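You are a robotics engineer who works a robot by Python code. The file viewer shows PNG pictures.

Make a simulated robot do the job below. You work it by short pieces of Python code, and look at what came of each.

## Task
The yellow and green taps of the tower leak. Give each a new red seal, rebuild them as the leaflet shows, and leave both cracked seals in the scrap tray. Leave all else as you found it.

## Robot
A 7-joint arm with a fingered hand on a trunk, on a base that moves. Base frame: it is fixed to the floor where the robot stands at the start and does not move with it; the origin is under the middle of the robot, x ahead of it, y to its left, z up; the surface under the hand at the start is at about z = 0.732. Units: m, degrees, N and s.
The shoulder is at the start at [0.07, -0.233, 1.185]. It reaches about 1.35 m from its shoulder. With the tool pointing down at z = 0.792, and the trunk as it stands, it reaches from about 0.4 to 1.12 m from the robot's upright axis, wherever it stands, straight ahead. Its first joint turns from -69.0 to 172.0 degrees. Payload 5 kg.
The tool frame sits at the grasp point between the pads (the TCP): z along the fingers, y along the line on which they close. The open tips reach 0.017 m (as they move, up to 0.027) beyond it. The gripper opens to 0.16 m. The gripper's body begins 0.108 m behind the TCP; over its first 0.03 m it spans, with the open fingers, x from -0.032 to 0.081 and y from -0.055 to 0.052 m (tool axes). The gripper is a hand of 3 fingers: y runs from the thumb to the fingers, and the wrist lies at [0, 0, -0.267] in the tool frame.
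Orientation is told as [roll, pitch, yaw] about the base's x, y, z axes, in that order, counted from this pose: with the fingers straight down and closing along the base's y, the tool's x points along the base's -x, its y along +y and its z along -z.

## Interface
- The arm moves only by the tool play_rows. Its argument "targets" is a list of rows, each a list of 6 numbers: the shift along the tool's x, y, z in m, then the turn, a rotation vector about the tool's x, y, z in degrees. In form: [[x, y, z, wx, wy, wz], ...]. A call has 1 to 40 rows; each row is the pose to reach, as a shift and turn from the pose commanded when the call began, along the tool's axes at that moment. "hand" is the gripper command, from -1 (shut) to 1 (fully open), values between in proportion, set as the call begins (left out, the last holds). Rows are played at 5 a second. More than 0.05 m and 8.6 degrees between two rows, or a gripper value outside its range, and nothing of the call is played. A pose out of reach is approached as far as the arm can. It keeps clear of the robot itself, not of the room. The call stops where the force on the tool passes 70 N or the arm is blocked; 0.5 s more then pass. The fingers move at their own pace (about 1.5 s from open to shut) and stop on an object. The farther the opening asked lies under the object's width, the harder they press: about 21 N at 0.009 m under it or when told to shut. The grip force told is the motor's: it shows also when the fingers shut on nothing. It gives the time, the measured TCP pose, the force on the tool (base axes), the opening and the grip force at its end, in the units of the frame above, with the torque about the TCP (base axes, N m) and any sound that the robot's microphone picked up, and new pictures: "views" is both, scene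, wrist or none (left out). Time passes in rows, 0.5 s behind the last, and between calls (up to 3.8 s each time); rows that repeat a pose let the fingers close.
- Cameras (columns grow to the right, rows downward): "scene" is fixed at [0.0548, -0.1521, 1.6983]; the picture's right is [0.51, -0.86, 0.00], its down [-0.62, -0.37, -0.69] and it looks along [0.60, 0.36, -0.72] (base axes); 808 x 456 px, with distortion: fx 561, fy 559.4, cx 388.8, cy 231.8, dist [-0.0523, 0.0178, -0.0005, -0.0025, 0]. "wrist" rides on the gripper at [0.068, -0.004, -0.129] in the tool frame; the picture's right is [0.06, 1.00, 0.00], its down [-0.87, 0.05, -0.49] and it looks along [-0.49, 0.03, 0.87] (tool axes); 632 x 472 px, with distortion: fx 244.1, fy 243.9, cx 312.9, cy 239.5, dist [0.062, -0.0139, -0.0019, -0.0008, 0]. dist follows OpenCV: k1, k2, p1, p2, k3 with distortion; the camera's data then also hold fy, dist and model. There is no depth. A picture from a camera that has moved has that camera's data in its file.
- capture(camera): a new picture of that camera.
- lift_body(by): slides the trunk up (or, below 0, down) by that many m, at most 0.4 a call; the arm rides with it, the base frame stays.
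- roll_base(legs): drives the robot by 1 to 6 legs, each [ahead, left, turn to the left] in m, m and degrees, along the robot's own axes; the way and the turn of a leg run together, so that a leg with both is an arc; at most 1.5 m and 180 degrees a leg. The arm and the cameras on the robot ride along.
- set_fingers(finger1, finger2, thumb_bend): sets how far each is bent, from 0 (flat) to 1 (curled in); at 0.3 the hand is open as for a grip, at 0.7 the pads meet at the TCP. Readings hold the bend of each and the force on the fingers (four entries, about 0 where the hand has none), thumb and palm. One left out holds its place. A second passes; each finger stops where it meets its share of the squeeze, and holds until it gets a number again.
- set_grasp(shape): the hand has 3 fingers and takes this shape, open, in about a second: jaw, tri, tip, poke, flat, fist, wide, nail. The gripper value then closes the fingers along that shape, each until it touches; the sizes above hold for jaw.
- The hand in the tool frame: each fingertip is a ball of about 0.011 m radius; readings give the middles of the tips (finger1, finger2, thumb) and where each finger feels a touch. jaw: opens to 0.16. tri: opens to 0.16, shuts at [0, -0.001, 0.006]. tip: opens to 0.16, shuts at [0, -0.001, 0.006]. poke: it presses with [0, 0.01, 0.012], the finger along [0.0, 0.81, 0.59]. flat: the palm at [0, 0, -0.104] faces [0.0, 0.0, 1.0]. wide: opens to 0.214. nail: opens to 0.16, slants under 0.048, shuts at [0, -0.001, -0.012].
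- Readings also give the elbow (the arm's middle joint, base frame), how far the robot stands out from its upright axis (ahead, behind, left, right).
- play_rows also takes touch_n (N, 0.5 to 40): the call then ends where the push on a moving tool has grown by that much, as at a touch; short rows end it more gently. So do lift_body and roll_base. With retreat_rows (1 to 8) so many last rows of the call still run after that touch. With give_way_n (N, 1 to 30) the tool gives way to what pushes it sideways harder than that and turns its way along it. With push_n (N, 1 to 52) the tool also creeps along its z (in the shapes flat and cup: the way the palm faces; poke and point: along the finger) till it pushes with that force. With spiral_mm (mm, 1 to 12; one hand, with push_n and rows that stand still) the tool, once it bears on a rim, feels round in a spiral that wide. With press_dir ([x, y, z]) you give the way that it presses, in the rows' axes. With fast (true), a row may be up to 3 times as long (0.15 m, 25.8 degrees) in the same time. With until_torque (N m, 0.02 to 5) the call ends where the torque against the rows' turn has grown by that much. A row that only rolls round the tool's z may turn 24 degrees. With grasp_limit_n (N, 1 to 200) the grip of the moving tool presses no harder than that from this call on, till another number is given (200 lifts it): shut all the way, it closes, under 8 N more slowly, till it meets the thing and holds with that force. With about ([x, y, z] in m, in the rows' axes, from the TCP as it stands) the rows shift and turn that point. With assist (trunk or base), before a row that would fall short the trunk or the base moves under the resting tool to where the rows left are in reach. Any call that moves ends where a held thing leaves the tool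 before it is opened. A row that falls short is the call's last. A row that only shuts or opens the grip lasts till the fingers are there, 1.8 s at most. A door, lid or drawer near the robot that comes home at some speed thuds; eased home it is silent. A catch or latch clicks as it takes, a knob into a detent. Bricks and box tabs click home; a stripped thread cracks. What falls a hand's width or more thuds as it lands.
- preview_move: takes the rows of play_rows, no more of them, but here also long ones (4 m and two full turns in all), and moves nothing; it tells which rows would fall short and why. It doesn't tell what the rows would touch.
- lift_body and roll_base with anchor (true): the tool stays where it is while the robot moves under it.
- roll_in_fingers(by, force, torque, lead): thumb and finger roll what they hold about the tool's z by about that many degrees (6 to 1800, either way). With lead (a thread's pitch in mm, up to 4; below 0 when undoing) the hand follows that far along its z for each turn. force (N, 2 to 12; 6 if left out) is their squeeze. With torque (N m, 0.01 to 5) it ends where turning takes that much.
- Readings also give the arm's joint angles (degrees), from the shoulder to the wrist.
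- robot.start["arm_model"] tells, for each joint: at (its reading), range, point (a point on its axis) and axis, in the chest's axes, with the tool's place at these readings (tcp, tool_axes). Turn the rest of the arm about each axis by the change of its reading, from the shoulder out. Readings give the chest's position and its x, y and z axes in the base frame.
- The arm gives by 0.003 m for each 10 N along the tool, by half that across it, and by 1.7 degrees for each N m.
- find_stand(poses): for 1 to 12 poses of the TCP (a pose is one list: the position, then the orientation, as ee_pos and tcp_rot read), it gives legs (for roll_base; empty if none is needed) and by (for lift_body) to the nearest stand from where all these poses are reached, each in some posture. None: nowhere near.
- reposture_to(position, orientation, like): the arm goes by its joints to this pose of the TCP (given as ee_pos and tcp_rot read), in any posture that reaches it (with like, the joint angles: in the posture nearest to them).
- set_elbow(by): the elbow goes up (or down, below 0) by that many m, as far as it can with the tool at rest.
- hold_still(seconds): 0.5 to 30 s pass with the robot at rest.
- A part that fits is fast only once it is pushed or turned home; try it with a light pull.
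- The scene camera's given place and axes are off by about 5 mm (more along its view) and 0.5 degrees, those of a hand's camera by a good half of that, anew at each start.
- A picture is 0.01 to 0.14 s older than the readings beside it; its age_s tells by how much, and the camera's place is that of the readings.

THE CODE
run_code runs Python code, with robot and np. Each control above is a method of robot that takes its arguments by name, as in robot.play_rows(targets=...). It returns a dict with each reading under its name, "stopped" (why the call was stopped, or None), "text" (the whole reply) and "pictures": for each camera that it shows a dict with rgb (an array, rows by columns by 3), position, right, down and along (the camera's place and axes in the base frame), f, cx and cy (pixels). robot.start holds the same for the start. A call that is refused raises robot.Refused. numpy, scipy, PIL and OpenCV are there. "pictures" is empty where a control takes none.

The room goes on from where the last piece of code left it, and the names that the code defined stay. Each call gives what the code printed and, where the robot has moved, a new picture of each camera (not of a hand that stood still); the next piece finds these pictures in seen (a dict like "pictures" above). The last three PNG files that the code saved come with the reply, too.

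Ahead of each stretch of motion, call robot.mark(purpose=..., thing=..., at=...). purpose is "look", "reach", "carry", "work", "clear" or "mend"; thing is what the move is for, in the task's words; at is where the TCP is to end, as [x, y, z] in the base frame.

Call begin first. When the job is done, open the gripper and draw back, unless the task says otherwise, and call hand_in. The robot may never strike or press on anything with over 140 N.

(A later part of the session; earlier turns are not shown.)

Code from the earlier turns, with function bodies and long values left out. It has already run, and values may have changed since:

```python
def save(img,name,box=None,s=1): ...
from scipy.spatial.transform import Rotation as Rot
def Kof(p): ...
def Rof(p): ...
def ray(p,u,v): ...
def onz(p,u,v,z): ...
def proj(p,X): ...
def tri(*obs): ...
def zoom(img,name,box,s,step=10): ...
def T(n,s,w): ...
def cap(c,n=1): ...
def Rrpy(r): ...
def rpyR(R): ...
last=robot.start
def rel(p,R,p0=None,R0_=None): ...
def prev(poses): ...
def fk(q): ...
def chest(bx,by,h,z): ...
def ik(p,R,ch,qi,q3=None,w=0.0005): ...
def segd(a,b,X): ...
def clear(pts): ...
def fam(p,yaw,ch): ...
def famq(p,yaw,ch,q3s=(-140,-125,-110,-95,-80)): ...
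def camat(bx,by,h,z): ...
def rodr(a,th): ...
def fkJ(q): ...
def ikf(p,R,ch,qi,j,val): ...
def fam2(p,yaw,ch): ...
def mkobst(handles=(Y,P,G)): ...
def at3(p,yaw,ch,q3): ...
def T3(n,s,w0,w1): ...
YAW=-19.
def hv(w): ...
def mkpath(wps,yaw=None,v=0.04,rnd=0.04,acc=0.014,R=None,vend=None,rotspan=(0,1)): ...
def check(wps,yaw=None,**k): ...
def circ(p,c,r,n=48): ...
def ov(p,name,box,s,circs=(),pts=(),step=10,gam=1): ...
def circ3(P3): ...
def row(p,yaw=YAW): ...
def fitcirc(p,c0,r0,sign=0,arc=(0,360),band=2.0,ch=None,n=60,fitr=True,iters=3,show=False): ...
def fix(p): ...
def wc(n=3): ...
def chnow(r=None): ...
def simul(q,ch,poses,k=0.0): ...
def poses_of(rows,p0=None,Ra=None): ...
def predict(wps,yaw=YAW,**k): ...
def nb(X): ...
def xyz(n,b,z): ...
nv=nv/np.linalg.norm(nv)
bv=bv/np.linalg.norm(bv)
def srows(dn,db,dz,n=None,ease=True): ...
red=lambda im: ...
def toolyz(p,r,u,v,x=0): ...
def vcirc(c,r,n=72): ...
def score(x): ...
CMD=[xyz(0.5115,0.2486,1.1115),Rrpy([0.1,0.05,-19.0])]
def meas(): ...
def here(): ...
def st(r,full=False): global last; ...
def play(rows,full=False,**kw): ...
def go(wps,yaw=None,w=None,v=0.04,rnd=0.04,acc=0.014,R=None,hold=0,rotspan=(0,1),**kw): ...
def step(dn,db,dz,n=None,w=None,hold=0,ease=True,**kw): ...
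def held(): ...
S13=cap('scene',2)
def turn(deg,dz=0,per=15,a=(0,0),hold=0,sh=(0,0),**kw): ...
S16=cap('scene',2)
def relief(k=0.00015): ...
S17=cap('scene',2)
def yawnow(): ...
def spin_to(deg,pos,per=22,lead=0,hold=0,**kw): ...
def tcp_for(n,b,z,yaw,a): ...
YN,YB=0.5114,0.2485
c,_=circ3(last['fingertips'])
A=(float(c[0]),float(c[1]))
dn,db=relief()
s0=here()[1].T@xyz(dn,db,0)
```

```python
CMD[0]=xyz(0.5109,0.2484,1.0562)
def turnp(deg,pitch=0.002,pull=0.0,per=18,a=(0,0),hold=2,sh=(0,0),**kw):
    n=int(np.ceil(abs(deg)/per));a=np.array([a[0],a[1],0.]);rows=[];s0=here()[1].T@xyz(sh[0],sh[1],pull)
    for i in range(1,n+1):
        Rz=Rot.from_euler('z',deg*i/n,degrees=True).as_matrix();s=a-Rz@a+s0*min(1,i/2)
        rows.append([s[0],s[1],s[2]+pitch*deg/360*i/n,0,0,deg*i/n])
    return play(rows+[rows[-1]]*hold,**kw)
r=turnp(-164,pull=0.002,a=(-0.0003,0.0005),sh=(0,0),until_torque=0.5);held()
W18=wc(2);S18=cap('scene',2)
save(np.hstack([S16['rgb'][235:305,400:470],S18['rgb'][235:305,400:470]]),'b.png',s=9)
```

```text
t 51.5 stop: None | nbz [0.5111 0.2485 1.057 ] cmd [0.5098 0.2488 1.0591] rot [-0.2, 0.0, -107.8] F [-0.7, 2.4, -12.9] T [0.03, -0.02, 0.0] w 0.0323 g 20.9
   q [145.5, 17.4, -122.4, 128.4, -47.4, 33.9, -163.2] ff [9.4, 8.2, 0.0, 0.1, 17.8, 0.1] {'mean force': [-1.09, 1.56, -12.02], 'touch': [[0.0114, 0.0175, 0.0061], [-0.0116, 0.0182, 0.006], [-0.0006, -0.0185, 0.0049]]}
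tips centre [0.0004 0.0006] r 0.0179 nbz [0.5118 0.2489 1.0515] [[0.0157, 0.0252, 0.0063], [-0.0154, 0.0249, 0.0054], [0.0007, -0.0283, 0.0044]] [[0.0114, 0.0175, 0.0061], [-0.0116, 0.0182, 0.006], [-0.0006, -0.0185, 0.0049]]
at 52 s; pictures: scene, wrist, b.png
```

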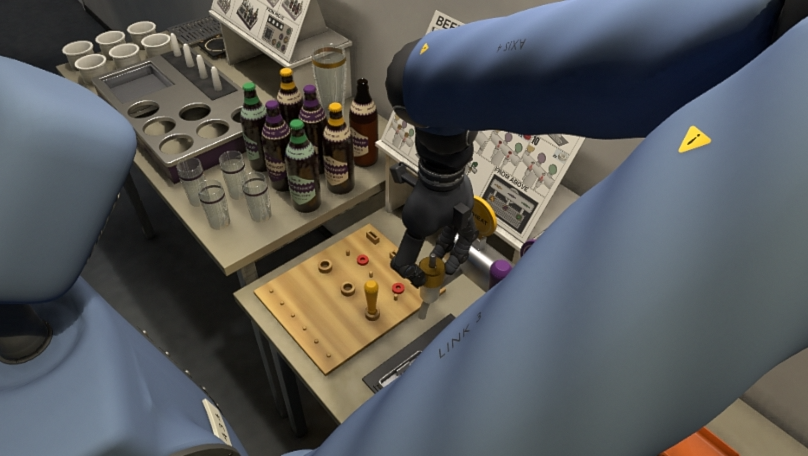

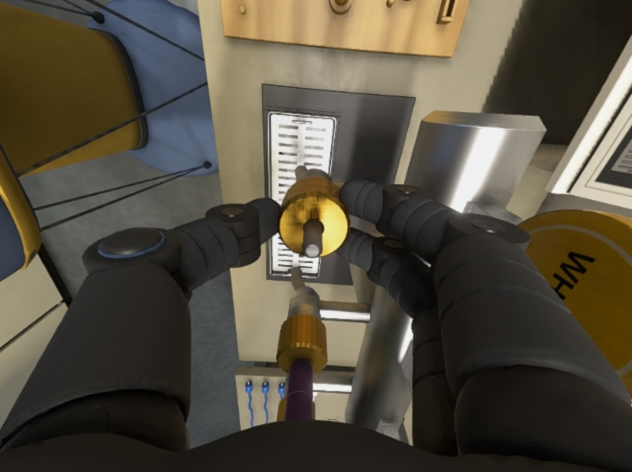

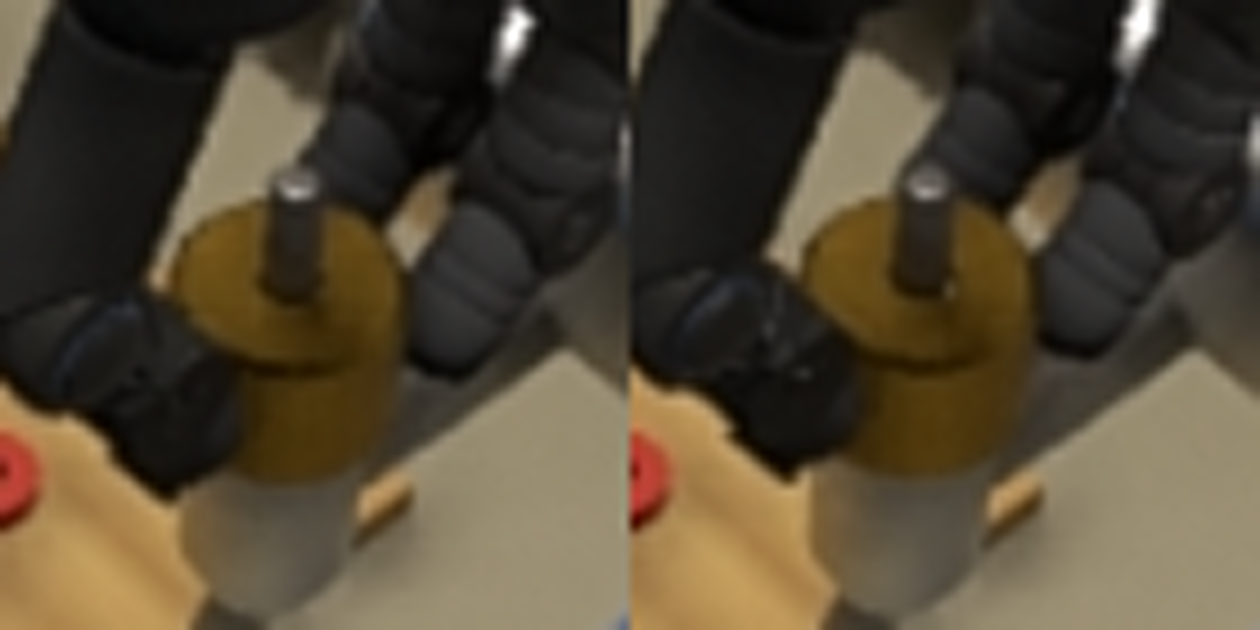

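```python
def regrip(deg,n,b,z,w=0.05):
    p,R=here();tgt=tcp_for(n,b,z,yawnow()-deg,(0,0.0007));d=R.T@(tgt-p);k=int(np.ceil(abs(deg)/22))
    rows=[[0,0,d[2],0,0,0]]*2+[[d[0]*i/k,d[1]*i/k,d[2],0,0,deg*i/k] for i in range(1,k+1)]
    play(rows,hand=hv(w))
    play([[0]*6]*2,hand=-1);held()
regrip(325,YN-0.0007,YB-0.0005,1.0545)
r=turnp(-165,pitch=0.0015,pull=0.002,a=(0,0.0005),until_torque=0.5);held()
```

```text
t 55.5 stop: None | nbz [0.5102 0.2477 1.0566] cmd [0.5101 0.2476 1.0545] rot [-0.1, 0.1, -73.1] F [-0.2, -0.7, -0.5] T [-0.02, 0.01, -0.03] w 0.05 g 0.1
   q [131.5, 22.8, -105.5, 127.8, -67.0, 30.7, 159.3] ff [0.1, 0.0, 0.1, 0.0, 0.1, 0.0] 
t 57.0 stop: None | nbz [0.51   0.2475 1.0566] cmd [0.5101 0.2476 1.0545] rot [-0.1, 0.1, -72.7] F [-0.3, -0.3, -0.4] T [-0.06, 0.03, -0.04] w 0.0331 g 14.5
   q [131.5, 22.8, -105.6, 127.8, -67.0, 30.7, 159.0] ff [5.5, 4.1, 0.0, 0.0, 10.2, 0.0] {'mean force': [0.0, -0.21, 0.08], 'touch': [[0.0125, 0.0179, 0.0065], [-0.0098, 0.0193, 0.0064], [-0.0003, -0.0188, 0.0055]]}
tips centre [-0.0011  0.0007] r 0.0178 nbz [0.5112 0.247  1.0511] [[0.0139, 0.0252, 0.0066], [-0.0143, 0.0262, 0.0063], [-0.0007, -0.0281, 0.0057]] [[0.0125, 0.0179, 0.0065], [-0.0098, 0.0193, 0.0064], [-0.0003, -0.0188, 0.0055]]
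t 59.6 stop: None | nbz [0.5129 0.2476 1.0571] cmd [0.511  0.2481 1.0572] rot [0.2, 0.1, 92.5] F [3.5, -5.4, -2.0] T [-0.03, -0.07, -0.04] w 0.0314 g 20.9
   q [138.4, 20.5, -113.6, 127.9, -58.2, 32.4, -5.2] ff [11.1, 6.9, 0.1, 0.0, 20.7, 0.1] {'mean force': [2.68, -5.13, -1.59], 'touch': [[0.0124, 0.0168, 0.0064], [-0.0102, 0.018, 0.0062], [-0.0006, -0.0203, 0.0048]]}
tips centre [-0.0017  0.0002] r 0.0173 nbz [0.5121 0.2492 1.0516] [[0.0149, 0.0231, 0.0055], [-0.0152, 0.0251, 0.0065], [-0.0007, -0.0281, 0.0057]] [[0.0124, 0.0168, 0.0064], [-0.0102, 0.018, 0.0062], [-0.0006, -0.0203, 0.0048]]
at 60 s; pictures: scene, wrist
```

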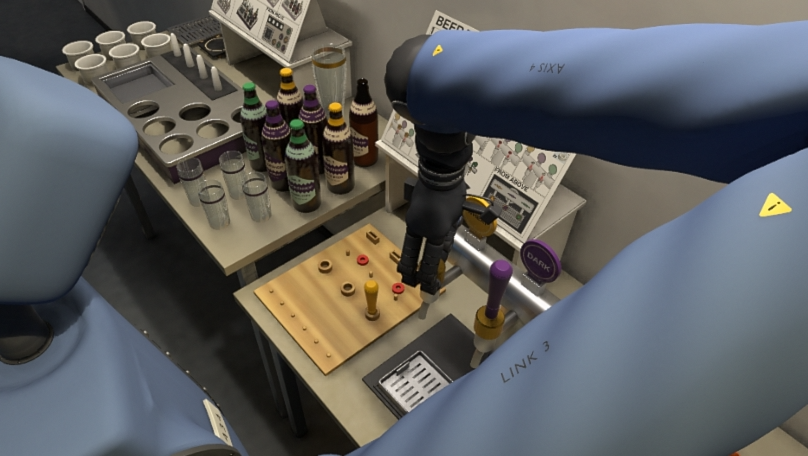

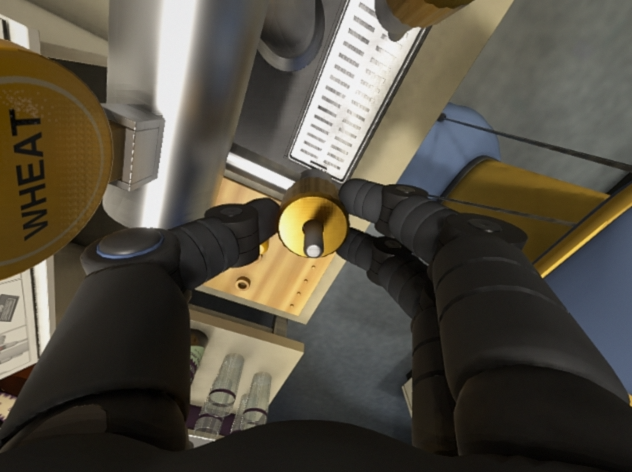

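```python
r=turnp(-160,pitch=0.0015,pull=0.0008,a=(-0.0008,0.0003),until_torque=0.5);held()
W19=wc(2);S19=cap('scene',2)
save(np.hstack([S13['rgb'][235:305,400:470],S18['rgb'][235:305,400:470],S19['rgb'][235:305,400:470]]),'b.png',s=7)
```

```text
t 61.9 stop: None | nbz [0.5116 0.2498 1.0577] cmd [0.5101 0.2495 1.0587] rot [0.1, 0.0, -107.5] F [-1.5, -3.0, -3.9] T [0.0, -0.03, -0.05] w 0.0311 g 21.3
   q [145.5, 17.3, -122.1, 128.5, -47.6, 33.6, -163.4] ff [10.7, 8.9, 0.0, 0.1, 18.2, 0.0] {'mean force': [-0.91, -3.43, -4.47], 'touch': [[0.0118, 0.0167, 0.0069], [-0.0102, 0.0191, 0.0058], [-0.0005, -0.019, 0.0052]]}
tips centre [-0.0001  0.0006] r 0.0177 nbz [0.5122 0.2497 1.0522] [[0.0153, 0.0249, 0.0074], [-0.0152, 0.0251, 0.0065], [-0.0007, -0.0281, 0.0057]] [[0.0118, 0.0167, 0.0069], [-0.0102, 0.0191, 0.0058], [-0.0005, -0.019, 0.0052]]
at 62 s; pictures: scene, wrist, b.png
```

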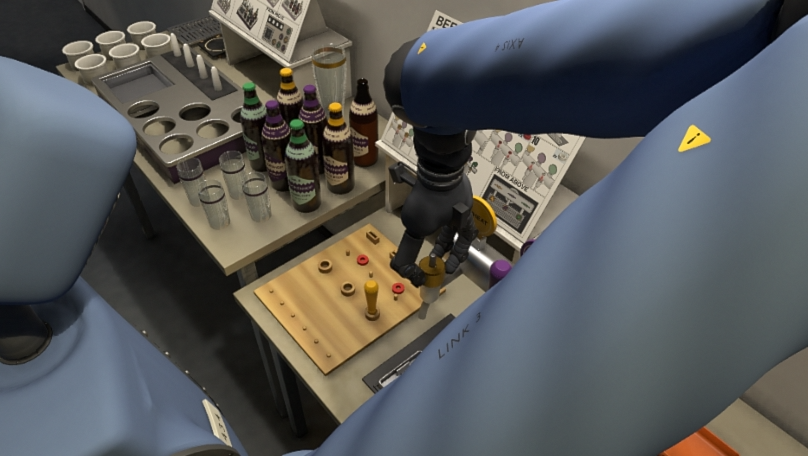

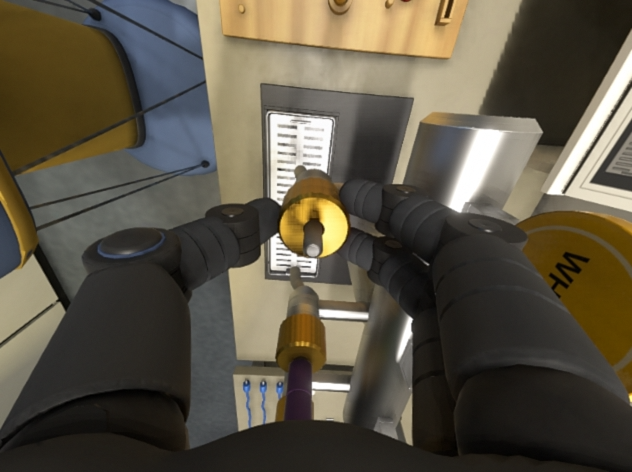

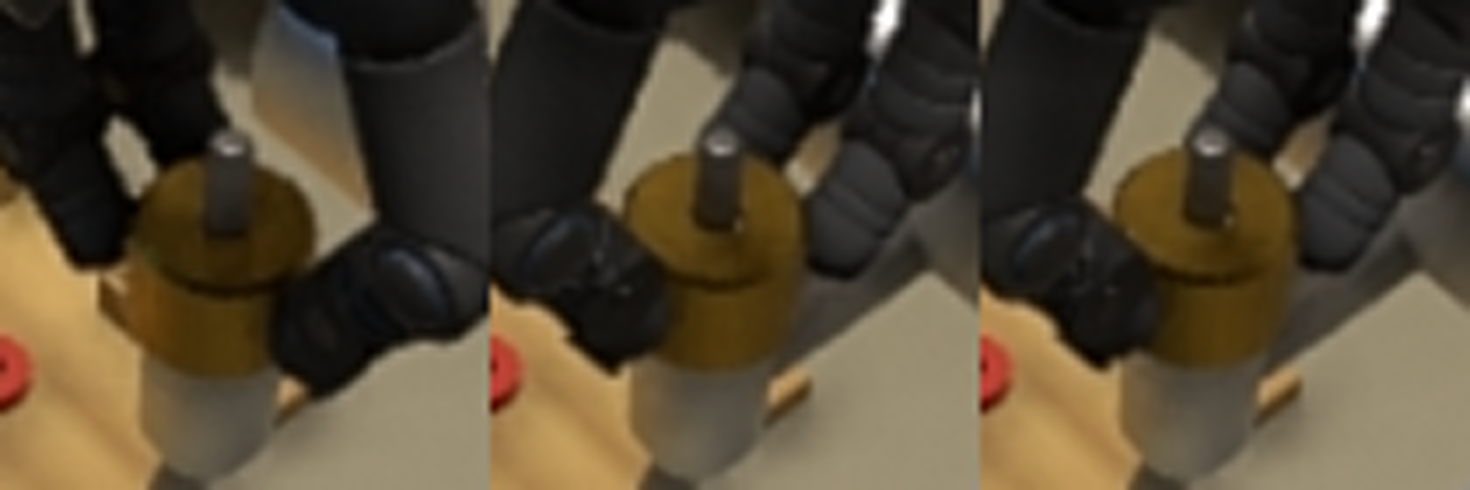

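```python
def trylift(n=4,tn=5):
    dn,db=relief();s0=here()[1].T@xyz(dn,db,0);z0=meas()[0][2];c0=CMD[0].copy()
    r=play([[s0[0],s0[1],-0.002*i,0,0,0] for i in range(1,n+1)],touch_n=tn)
    if r['stopped']: CMD[0]=np.r_[c0[:2],r['ee_pos'][2]];print('held, rose',r['ee_pos'][2]-z0);return False
    return True
free=trylift()
if not free:
    regrip(325,YN-0.0004,YB-0.0005,1.0555)
    r=turnp(-165,pitch=0.0015,pull=0.0035,a=(0,0.0005),until_torque=0.5);held()
```

```text
t 62.9 stop: stopped in row 2: the force on the tool changed by as much as was asked; the commanded pose now lies on the row's line, as far along as the tool got | nbz [0.5114 0.2497 1.0575] cmd [0.5101 0.2495 1.0587] rot [0.2, 0.0, -107.3] F [0.5, -2.4, -2.2] T [0.02, -0.06, -0.03] w 0.0311 g 20.7
   q [145.8, 17.1, -122.6, 128.6, -47.0, 33.5, -163.4] ff [11.9, 8.7, 0.1, 0.1, 17.6, 0.1] {'touch': [[0.0119, 0.0184, 0.0058], [-0.0098, 0.0188, 0.0055], [-0.0011, -0.0192, 0.0057]]}
held, rose -0.00019999999999997797
t 66.8 stop: None | nbz [0.5099 0.2488 1.0551] cmd [0.5104 0.2476 1.0555] rot [0.1, 0.1, -73.0] F [0.4, 0.2, 0.4] T [0.0, -0.01, -0.04] w 0.0494 g 0.0
   q [131.0, 22.9, -105.0, 127.9, -67.5, 30.3, 159.4] ff [0.2, 0.1, 0.0, 0.0, 0.0, 0.0] 
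t 68.5 stop: None | nbz [0.5095 0.2487 1.0548] cmd [0.5104 0.2476 1.0555] rot [0.1, 0.0, -72.8] F [-1.5, 0.9, -0.7] T [0.01, 0.01, -0.05] w 0.0324 g 17.7
   q [130.9, 22.9, -105.1, 127.9, -67.5, 30.3, 159.2] ff [7.4, 6.2, 0.0, 0.0, 15.0, 0.0] {'mean force': [-0.41, 0.21, 0.23], 'touch': [[0.0112, 0.018, 0.0062], [-0.0104, 0.0193, 0.0058], [-0.0016, -0.0198, 0.0047]]}
tips centre [-0.0012  0.0001] r 0.0182 nbz [0.5103 0.2478 1.0493] [[0.0146, 0.0247, 0.0058], [-0.0154, 0.0257, 0.006], [0.0001, -0.0291, 0.0052]] [[0.0112, 0.018, 0.0062], [-0.0104, 0.0193, 0.0058], [-0.0016, -0.0198, 0.0047]]
t 71.1 stop: None | nbz [0.5119 0.248  1.0577] cmd [0.5113 0.2481 1.0597] rot [0.2, 0.1, 92.1] F [2.1, -4.6, -7.0] T [-0.02, -0.02, -0.03] w 0.0303 g 20.7
   q [138.3, 20.5, -113.5, 127.8, -58.3, 32.4, -4.9] ff [11.0, 7.8, 0.1, 0.0, 19.3, 0.0] {'mean force': [1.42, -5.05, -6.86], 'touch': [[0.0124, 0.0178, 0.0067], [-0.0095, 0.0186, 0.0063], [-0.0008, -0.0198, 0.0051]]}
tips centre [-0.0006  0.0005] r 0.0175 nbz [0.5113 0.2484 1.0522] [[0.0144, 0.0247, 0.007], [-0.0154, 0.0248, 0.0058], [-0.0001, -0.028, 0.0049]] [[0.0124, 0.0178, 0.0067], [-0.0095, 0.0186, 0.0063], [-0.0008, -0.0198, 0.0051]]
at 71 s; pictures: scene, wrist
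```

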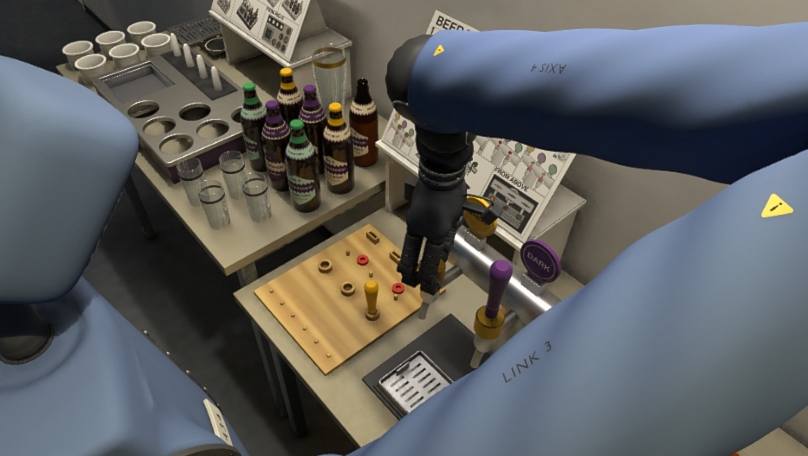

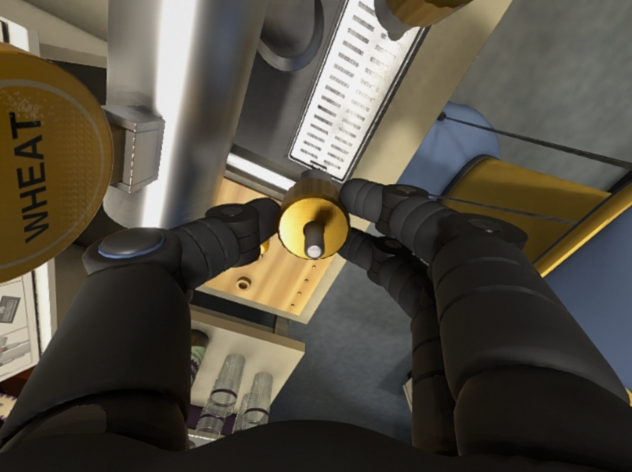

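```python
r=turnp(-162,pitch=0.0015,pull=0.0,a=(-0.0005,0.0004),until_torque=0.5);held()
W20=wc(2);S20=cap('scene',2)
save(np.hstack([S13['rgb'][235:305,400:470],S19['rgb'][235:305,400:470],S20['rgb'][235:305,400:470]]),'b.png',s=7)
```

```text
t 73.4 stop: None | nbz [0.5121 0.2498 1.0603] cmd [0.5103 0.2489 1.0604] rot [0.0, 0.0, -105.8] F [-1.2, -0.4, -1.4] T [-0.03, 0.02, 0.02] w 0.0303 g 20.7
   q [146.0, 17.2, -122.6, 128.2, -47.1, 34.1, -165.3] ff [10.8, 9.9, 0.0, 0.1, 18.8, 0.1] {'mean force': [-0.93, 0.55, -1.3], 'touch': [[0.0128, 0.0187, 0.0072], [-0.01, 0.019, 0.0064], [-0.0008, -0.0186, 0.005]]}
tips centre [-0.0006  0.0005] r 0.0175 nbz [0.5126 0.2492 1.0548] [[0.0144, 0.0247, 0.007], [-0.0154, 0.0248, 0.0058], [-0.0001, -0.028, 0.0049]] [[0.0128, 0.0187, 0.0072], [-0.01, 0.019, 0.0064], [-0.0008, -0.0186, 0.005]]
at 73 s; pictures: scene, wrist, b.png
```

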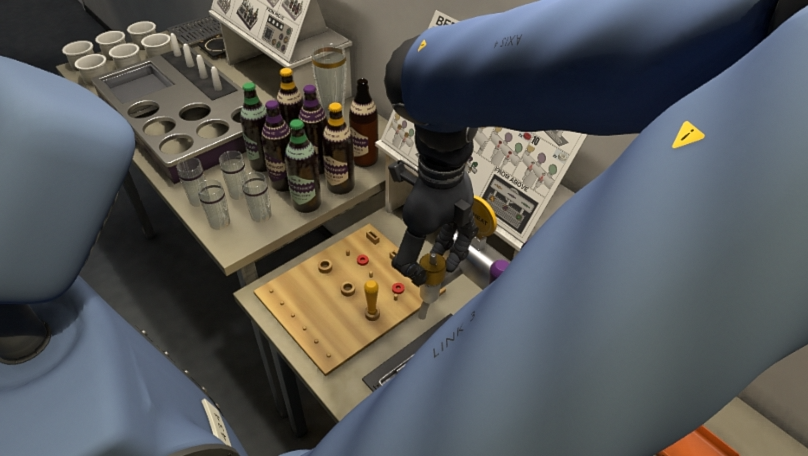

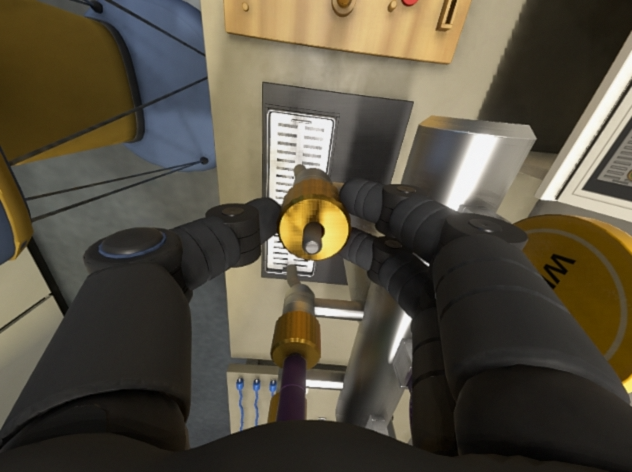

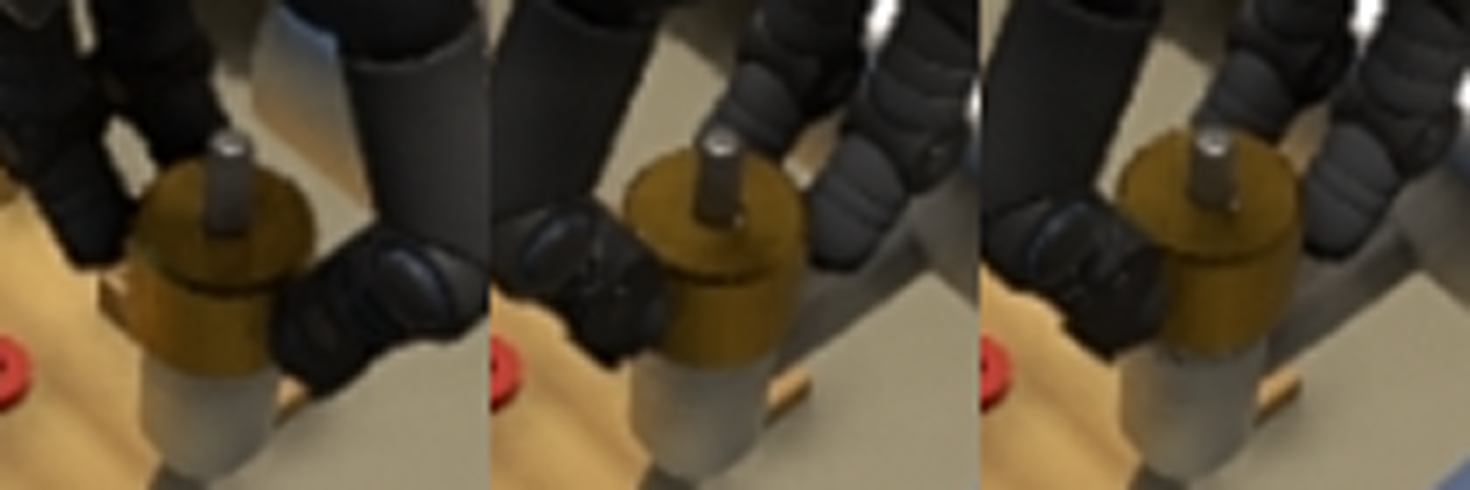

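```python
robot.mark(purpose='carry',thing='brass bonnet of the yellow tap to the board',at=list(xyz(0.455,0.42,0.755)))
def mkpath(wps,yaw=None,v=0.04,rnd=0.04,acc=0.014,R=None,vend=None,rotspan=(0,1),spin=None):
    p0,Ra=here(); pts=[p0]+[np.array(w,float) for w in wps]
    Rb=R if R is not None else (Ra if yaw is None else Rrpy([0,0,yaw]))
    poly=[pts[0]]
    for i in range(1,len(pts)-1):
        a,b,c=pts[i-1],pts[i],pts[i+1];la=np.linalg.norm(b-a);lc=np.linalg.norm(c-b)
        r=min(rnd,la*(0.5 if i>1 else 0.6),lc*(0.5 if i<len(pts)-2 else 0.6))
        s=b+(a-b)/la*r;e=b+(c-b)/lc*r
        for t in np.linspace(0,1,12): poly.append((1-t)**2*s+2*t*(1-t)*b+t*t*e)
    poly.append(pts[-1]);poly=np.array(poly)
    d=np.r_[0,np.cumsum(np.linalg.norm(np.diff(poly,axis=0),axis=1))];L=d[-1]
    rv=Rot.from_matrix(Ra.T@Rb).as_rotvec(degrees=True);lim=8.0
    if spin is not None:
        # roll about the tool's z the way asked for (sign and rough size), ending exactly at Rb's yaw
        dy=(rpyR(Ra)[2]-rpyR(Rb)[2]);dy+=360*np.round((spin-dy)/360);rv=np.array([0,0,dy]);lim=20.0
    ang=np.linalg.norm(rv)
    for n in range(1,80):
        k=np.arange(n); steps=np.minimum(np.minimum((k+0.7)*acc,(n-k-0.3)*acc),v)
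        if steps.sum()>=L and ang*steps.max()/steps.sum()/(rotspan[1]-rotspan[0])<lim: break
    s=np.cumsum(steps)/steps.sum();rows=[]
    for f in s:
        p=np.array([np.interp(f*L,d,poly[:,i]) for i in range(3)])
        g=np.clip((f-rotspan[0])/(rotspan[1]-rotspan[0]),0,1)
        rows.append([float(x) for x in np.r_[Ra.T@(p-p0),rv*g]])
    return rows
def go(wps,yaw=None,w=None,v=0.04,rnd=0.04,acc=0.014,R=None,hold=0,rotspan=(0,1),spin=None,pre=0,**kw):
    rows=[[0]*6]*pre+mkpath(wps,yaw,v,rnd,acc,R,rotspan=rotspan,spin=spin); rows+= [rows[-1]]*hold
    if w is not None: kw['hand']=hv(w)
    return play(rows,**kw)
r=step(0,0,0.066,n=8,touch_n=8);held()
S21=cap('scene',3);W21=wc(3)
zoom((255*(S21['rgb']/255.)**0.8).astype(np.uint8),'b.png',(395,215,475,320),10)
zoom(W21['rgb'],'a.png',(255,135,375,275),7)
```

```text
t 76.6 stop: None | nbz [0.5113 0.2473 1.1285] cmd [0.5103 0.2489 1.1264] rot [-0.1, 0.1, -105.9] F [0.9, 0.4, -1.7] T [-0.02, 0.01, -0.01] w 0.0303 g 20.8
   q [150.8, 18.7, -121.0, 125.4, -49.3, 41.8, -167.6] ff [10.7, 10.1, 0.1, 0.0, 18.5, 0.0] {'touch': [[0.0122, 0.0177, 0.0071], [-0.0103, 0.0192, 0.0057], [-0.0007, -0.0198, 0.0045]]}
tips centre [-0.0006  0.0005] r 0.0175 nbz [0.5118 0.2468 1.123 ] [[0.0144, 0.0247, 0.007], [-0.0154, 0.0248, 0.0058], [-0.0001, -0.028, 0.0049]] [[0.0122, 0.0177, 0.0071], [-0.0103, 0.0192, 0.0057], [-0.0007, -0.0198, 0.0045]]
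at 77 s; pictures: scene, wrist, b.png, a.png
```

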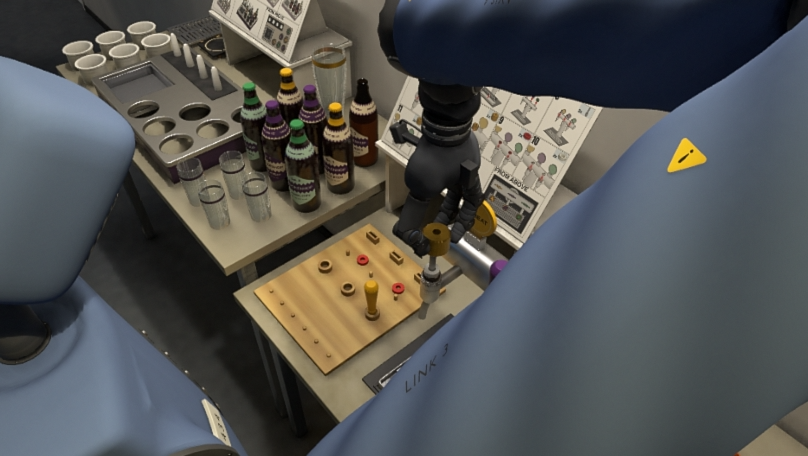

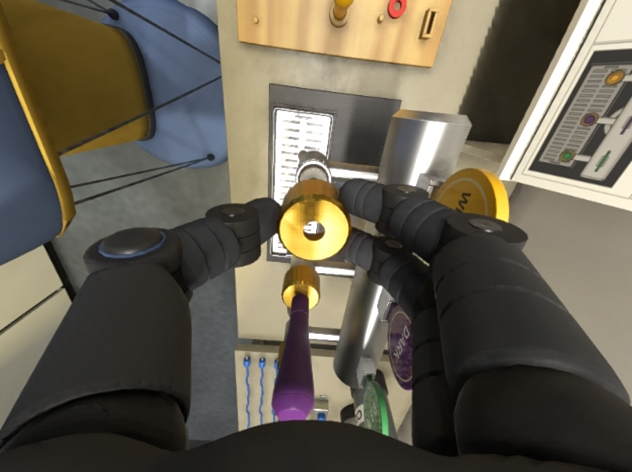

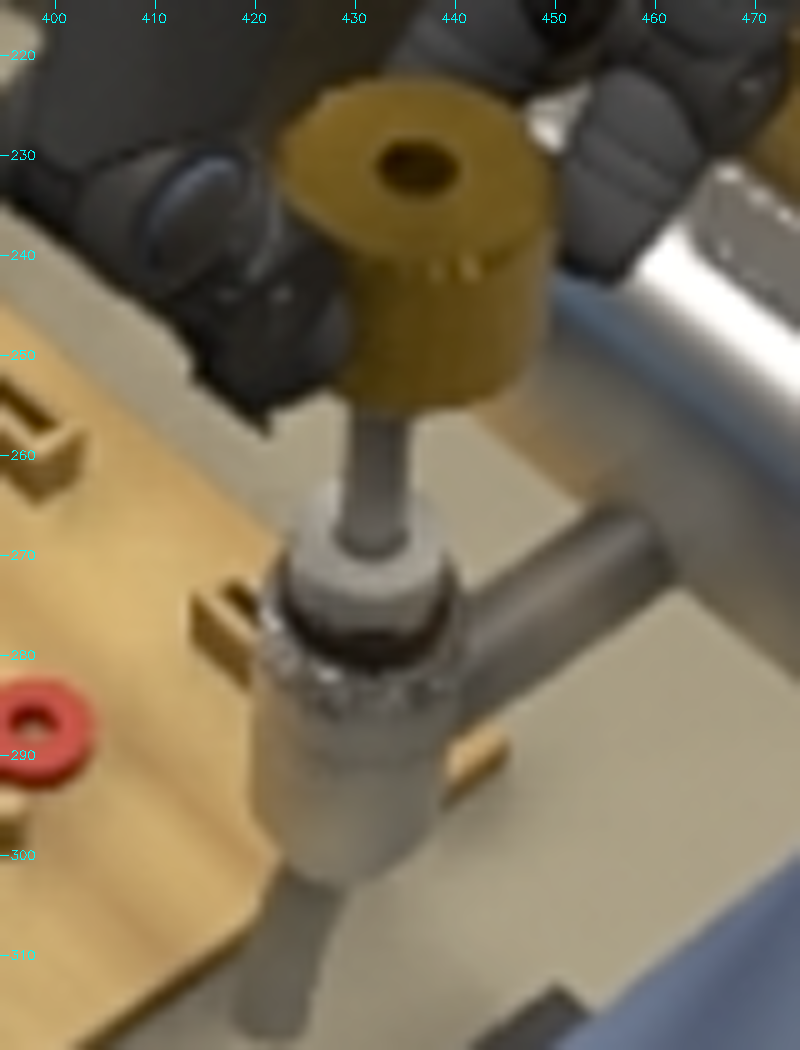

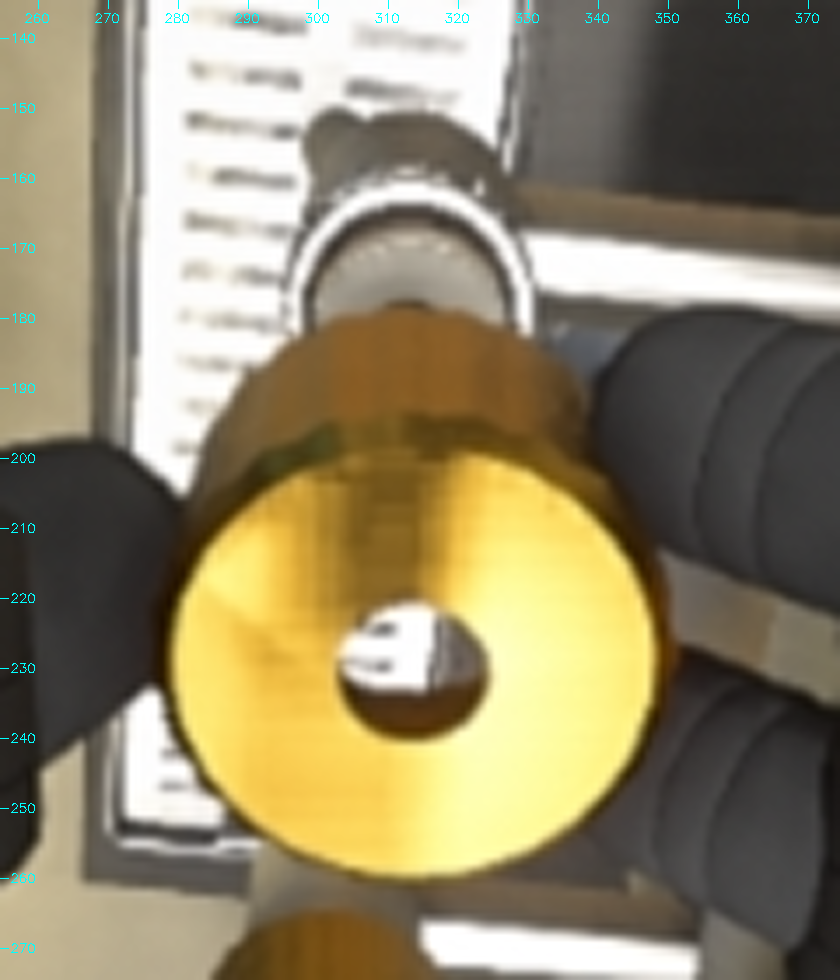

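```python
BON=(0.455,0.42)
wp=[xyz(0.50,0.27,1.15),xyz(0.46,0.41,1.12),xyz(*BON,0.768)]
rows=mkpath(wp,YAW,v=0.04,rnd=0.06,rotspan=(0.02,0.72),spin=273)
print(len(rows),rows[-1]);print(robot.preview_move(targets=rows)['text'])
try:
    r=play(rows)
except robot.Refused as e: print('refused',e)
```

```text
22 [0.17352493505324285, -0.04729794415583615, 0.35836249999999964, 0.0, 0.0, 273.0]
every row is in reach
fingertips at the last pose, as now bent (base frame): [[0.56, 0.28, 0.761], [0.588, 0.271, 0.762], [0.557, 0.225, 0.763]]
refused row 2 steps farther than a row can; nothing moved
at 77 s; pictures: scene, wrist
```

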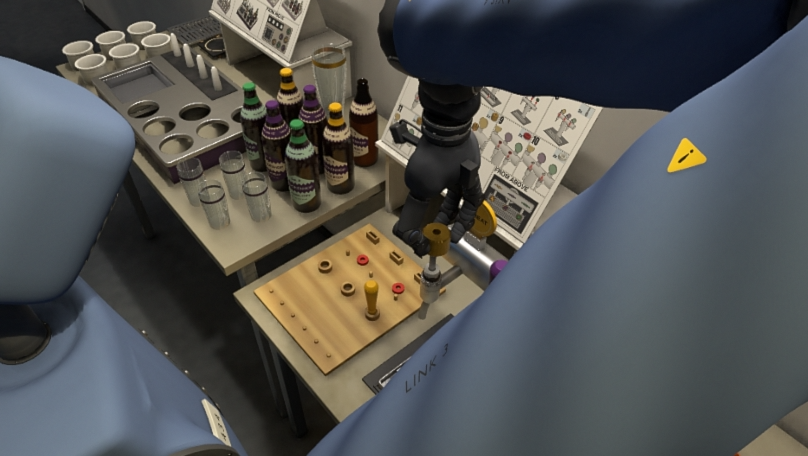

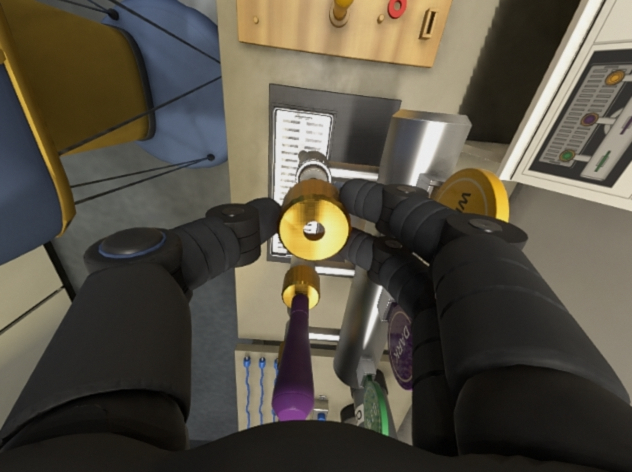

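```python
r=play(rows+[rows[-1]],fast=True);held()
W22=wc(2)
```

```text
t 82.1 stop: None | nbz [0.4575 0.4209 0.767 ] cmd [0.455 0.42  0.768] rot [-0.1, -0.1, -18.6] F [0.0, -0.1, -0.9] T [-0.01, -0.01, -0.03] w 0.0303 g 21.0
   q [105.9, -2.0, -112.3, 120.6, -62.7, 2.3, 119.0] ff [10.7, 10.1, 0.0, 0.1, 18.3, 0.0] {'touch': [[0.0118, 0.018, 0.0068], [-0.01, 0.0195, 0.0061], [-0.0005, -0.0183, 0.0054]]}
tips centre [-0.0006  0.0005] r 0.0175 nbz [0.4581 0.4214 0.7615] [[0.0144, 0.0247, 0.007], [-0.0154, 0.0248, 0.0058], [-0.0001, -0.028, 0.0049]] [[0.0118, 0.018, 0.0068], [-0.01, 0.0195, 0.0061], [-0.0005, -0.0183, 0.0054]]
at 82 s; pictures: scene, wrist
```

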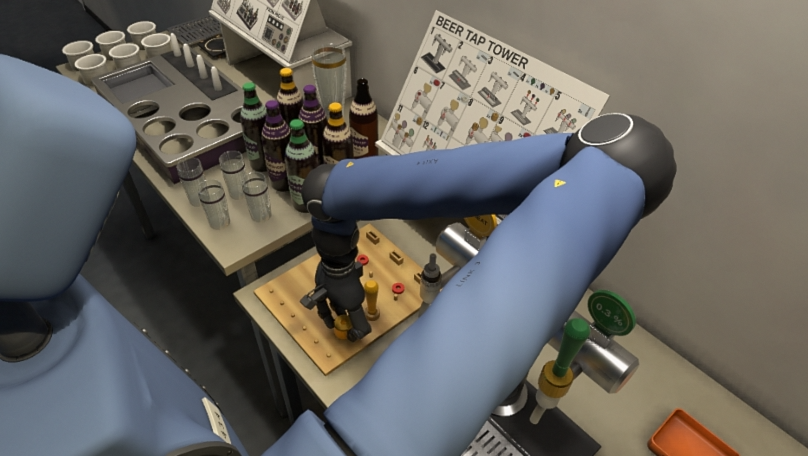

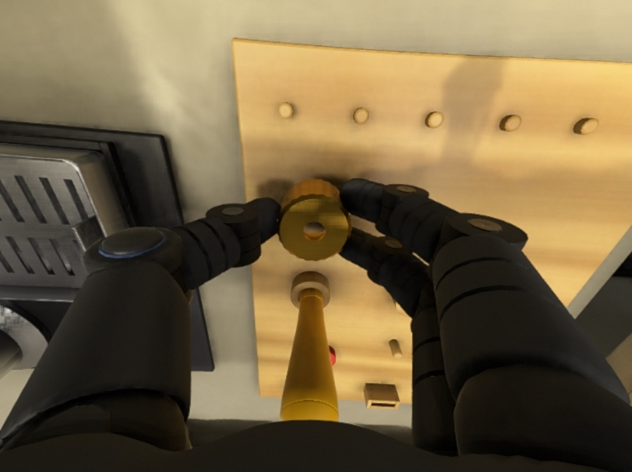

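```python
def clrnow(): return clear(fkJ(np.array(last['joint angles']))[2]@chnow()[1].T+chnow()[0])
print('clr',clrnow())
r=step(0,0,-0.024,n=8,ease=False,touch_n=3);BON_put=held();BONz=meas()[0][2]
W23=wc(2)
if r['stopped']:
    robot.mark(purpose='clear',thing='brass bonnet of the yellow tap',at=list(xyz(0.455,0.42,0.90)))
    r=go([xyz(0.453,0.42,0.90)],YAW,w=0.055,pre=2,v=0.045)
    robot.mark(purpose='reach',thing='white washer of the yellow tap',at=list(xyz(YN,YB,1.055)))
    r=st(robot.set_grasp(shape='nail'),True)
```

```text
clr 0.11378651339370982
t 84.0 stop: stopped in row 7: the force on the tool changed by as much as was asked; the commanded pose now lies on the row's line, as far along as the tool got | nbz [0.456  0.4202 0.7539] cmd [0.455  0.42   0.7539] rot [-0.1, -0.1, -18.6] F [0.5, -0.8, -1.2] T [0.0, -0.02, 0.05] w 0.0307 g 21.2
   q [105.1, -2.3, -113.4, 120.3, -62.1, 1.2, 118.8] ff [11.9, 10.8, 0.0, 0.0, 19.8, 0.0] {'touch': [[0.0115, 0.0185, 0.0051], [-0.0102, 0.0196, 0.006], [-0.0005, -0.0189, 0.0051]]}
tips centre [-0.0005  0.0005] r 0.0175 nbz [0.4565 0.4207 0.7484] [[0.0145, 0.0247, 0.0057], [-0.0154, 0.0248, 0.0058], [-0.0001, -0.028, 0.0049]] [[0.0115, 0.0185, 0.0051], [-0.0102, 0.0196, 0.006], [-0.0005, -0.0189, 0.0051]]
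t 87.1 stop: None | nbz [0.4532 0.4186 0.9008] cmd [0.453 0.42  0.9  ] rot [-0.1, -0.2, -18.6] F [-0.8, -0.7, 0.4] T [-0.01, -0.03, 0.02] w 0.0554 g 0.1
   q [115.8, 1.7, -103.1, 123.5, -65.8, 14.6, 120.9] ff [0.0, 0.0, 0.0, 0.1, 0.1, 0.0] 
t 88.0 stop: None | nbz [0.4538 0.4183 0.9005] cmd [0.453 0.42  0.9  ] rot [-0.1, -0.1, -18.6] F [-0.2, 0.2, -0.2] T [-0.02, 0.02, -0.02] w 0.1591 g 0.1
   q [115.8, 1.8, -103.1, 123.5, -65.8, 14.6, 120.8] ff [0.0, 0.0, 0.0, 0.1, 0.1, 0.0] 
time: 88.0
ee_pos: [0.5638, 0.251, 0.9005]
tcp_rot: [-0.1, -0.1, -18.6]
contact_force: [-0.2, 0.2, -0.2]
torque: [-0.02, 0.02, -0.02]
gripper_width: 0.1591
finger_force: 0.1
shape: nail
bend: [0.31, 0.32, 0.31]
finger forces: [0.0, 0.0, 0.0, 0.1, 0.1, 0.0]
fingertips: [[0.0148, 0.0883, 0.0065], [-0.0158, 0.0866, 0.0066], [0.0, -0.0908, 0.0058]]
joint angles: [115.8, 1.8, -103.1, 123.5, -65.8, 14.6, 120.8]
elbow: [0.537, -0.1438, 1.4211]
trunk travel left (down, up): [-0.574, 0.366]
robot x, y, heading: [0.0657, 0.2486, -19.6]
stands out: [0.683, 0.28, 0.28, 0.311]
chest position: [0.0692, 0.2489, 1.1815]
chest axes: [[0.9415, -0.3371, -0.0041], [0.3371, 0.9415, 0.0012], [0.0035, -0.0025, 1.0]]
at 88 s; pictures: scene, wrist
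```

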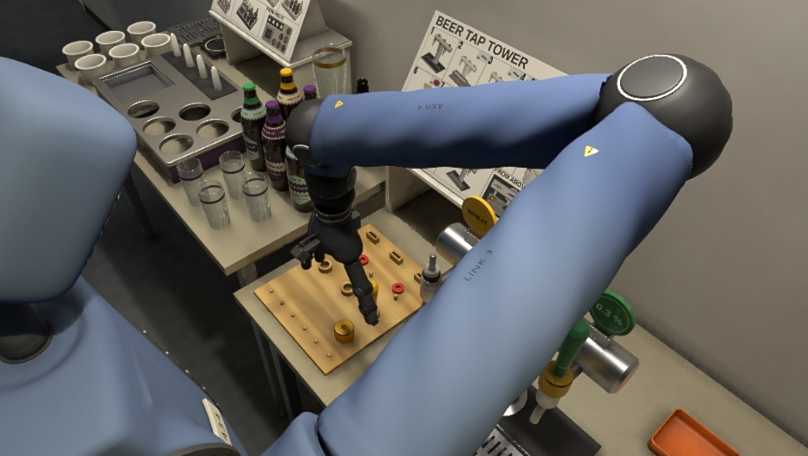

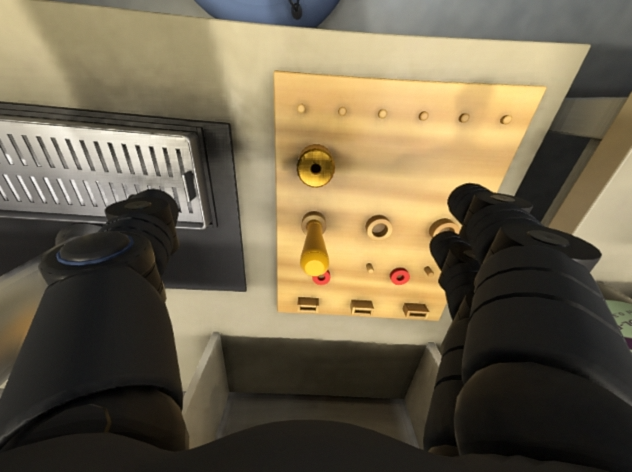

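```python
W24=wc(3)
r=go([xyz(0.47,0.40,1.15),xyz(YN,YB-0.002,1.15),xyz(YN,YB-0.002,1.105)],YAW,w=0.04,rnd=0.09,v=0.045,hold=1)
W25=wc(4);S25=cap('scene',4);print(last['fingertips'],last['bend']);r25=last
p,R=meas();tips=[p+R@np.array(t) for t in last['fingertips']]
ov(W25,'a.png',(230,140,410,290),7,[(xyz(YN,YB,1.055),0.012),(xyz(YN,YB,1.046),0.0135),(xyz(YN,YB,1.039),0.016),(xyz(YN,YB,1.09),0.005)],tips,gam=0.55)
zoom((255*(S25['rgb']/255.)**0.6).astype(np.uint8),'b.png',(385,195,495,315),9)
```

```text
t 91.3 stop: None | nbz [0.5122 0.2466 1.1036] cmd [0.5114 0.2465 1.105 ] rot [0.0, 0.1, -19.1] F [-0.5, -0.3, -0.1] T [-0.01, 0.04, -0.03] w 0.0394 g 0.1
   q [136.2, 23.2, -105.5, 125.7, -67.4, 36.2, 103.2] ff [0.1, 0.0, 0.1, 0.0, 0.0, 0.1] 
[[0.0154, 0.0299, -0.0121], [-0.0147, 0.0299, -0.0121], [0.0002, -0.0324, -0.0135]] [0.64, 0.65, 0.5]
at 91 s; pictures: scene, wrist, a.png, b.png
```

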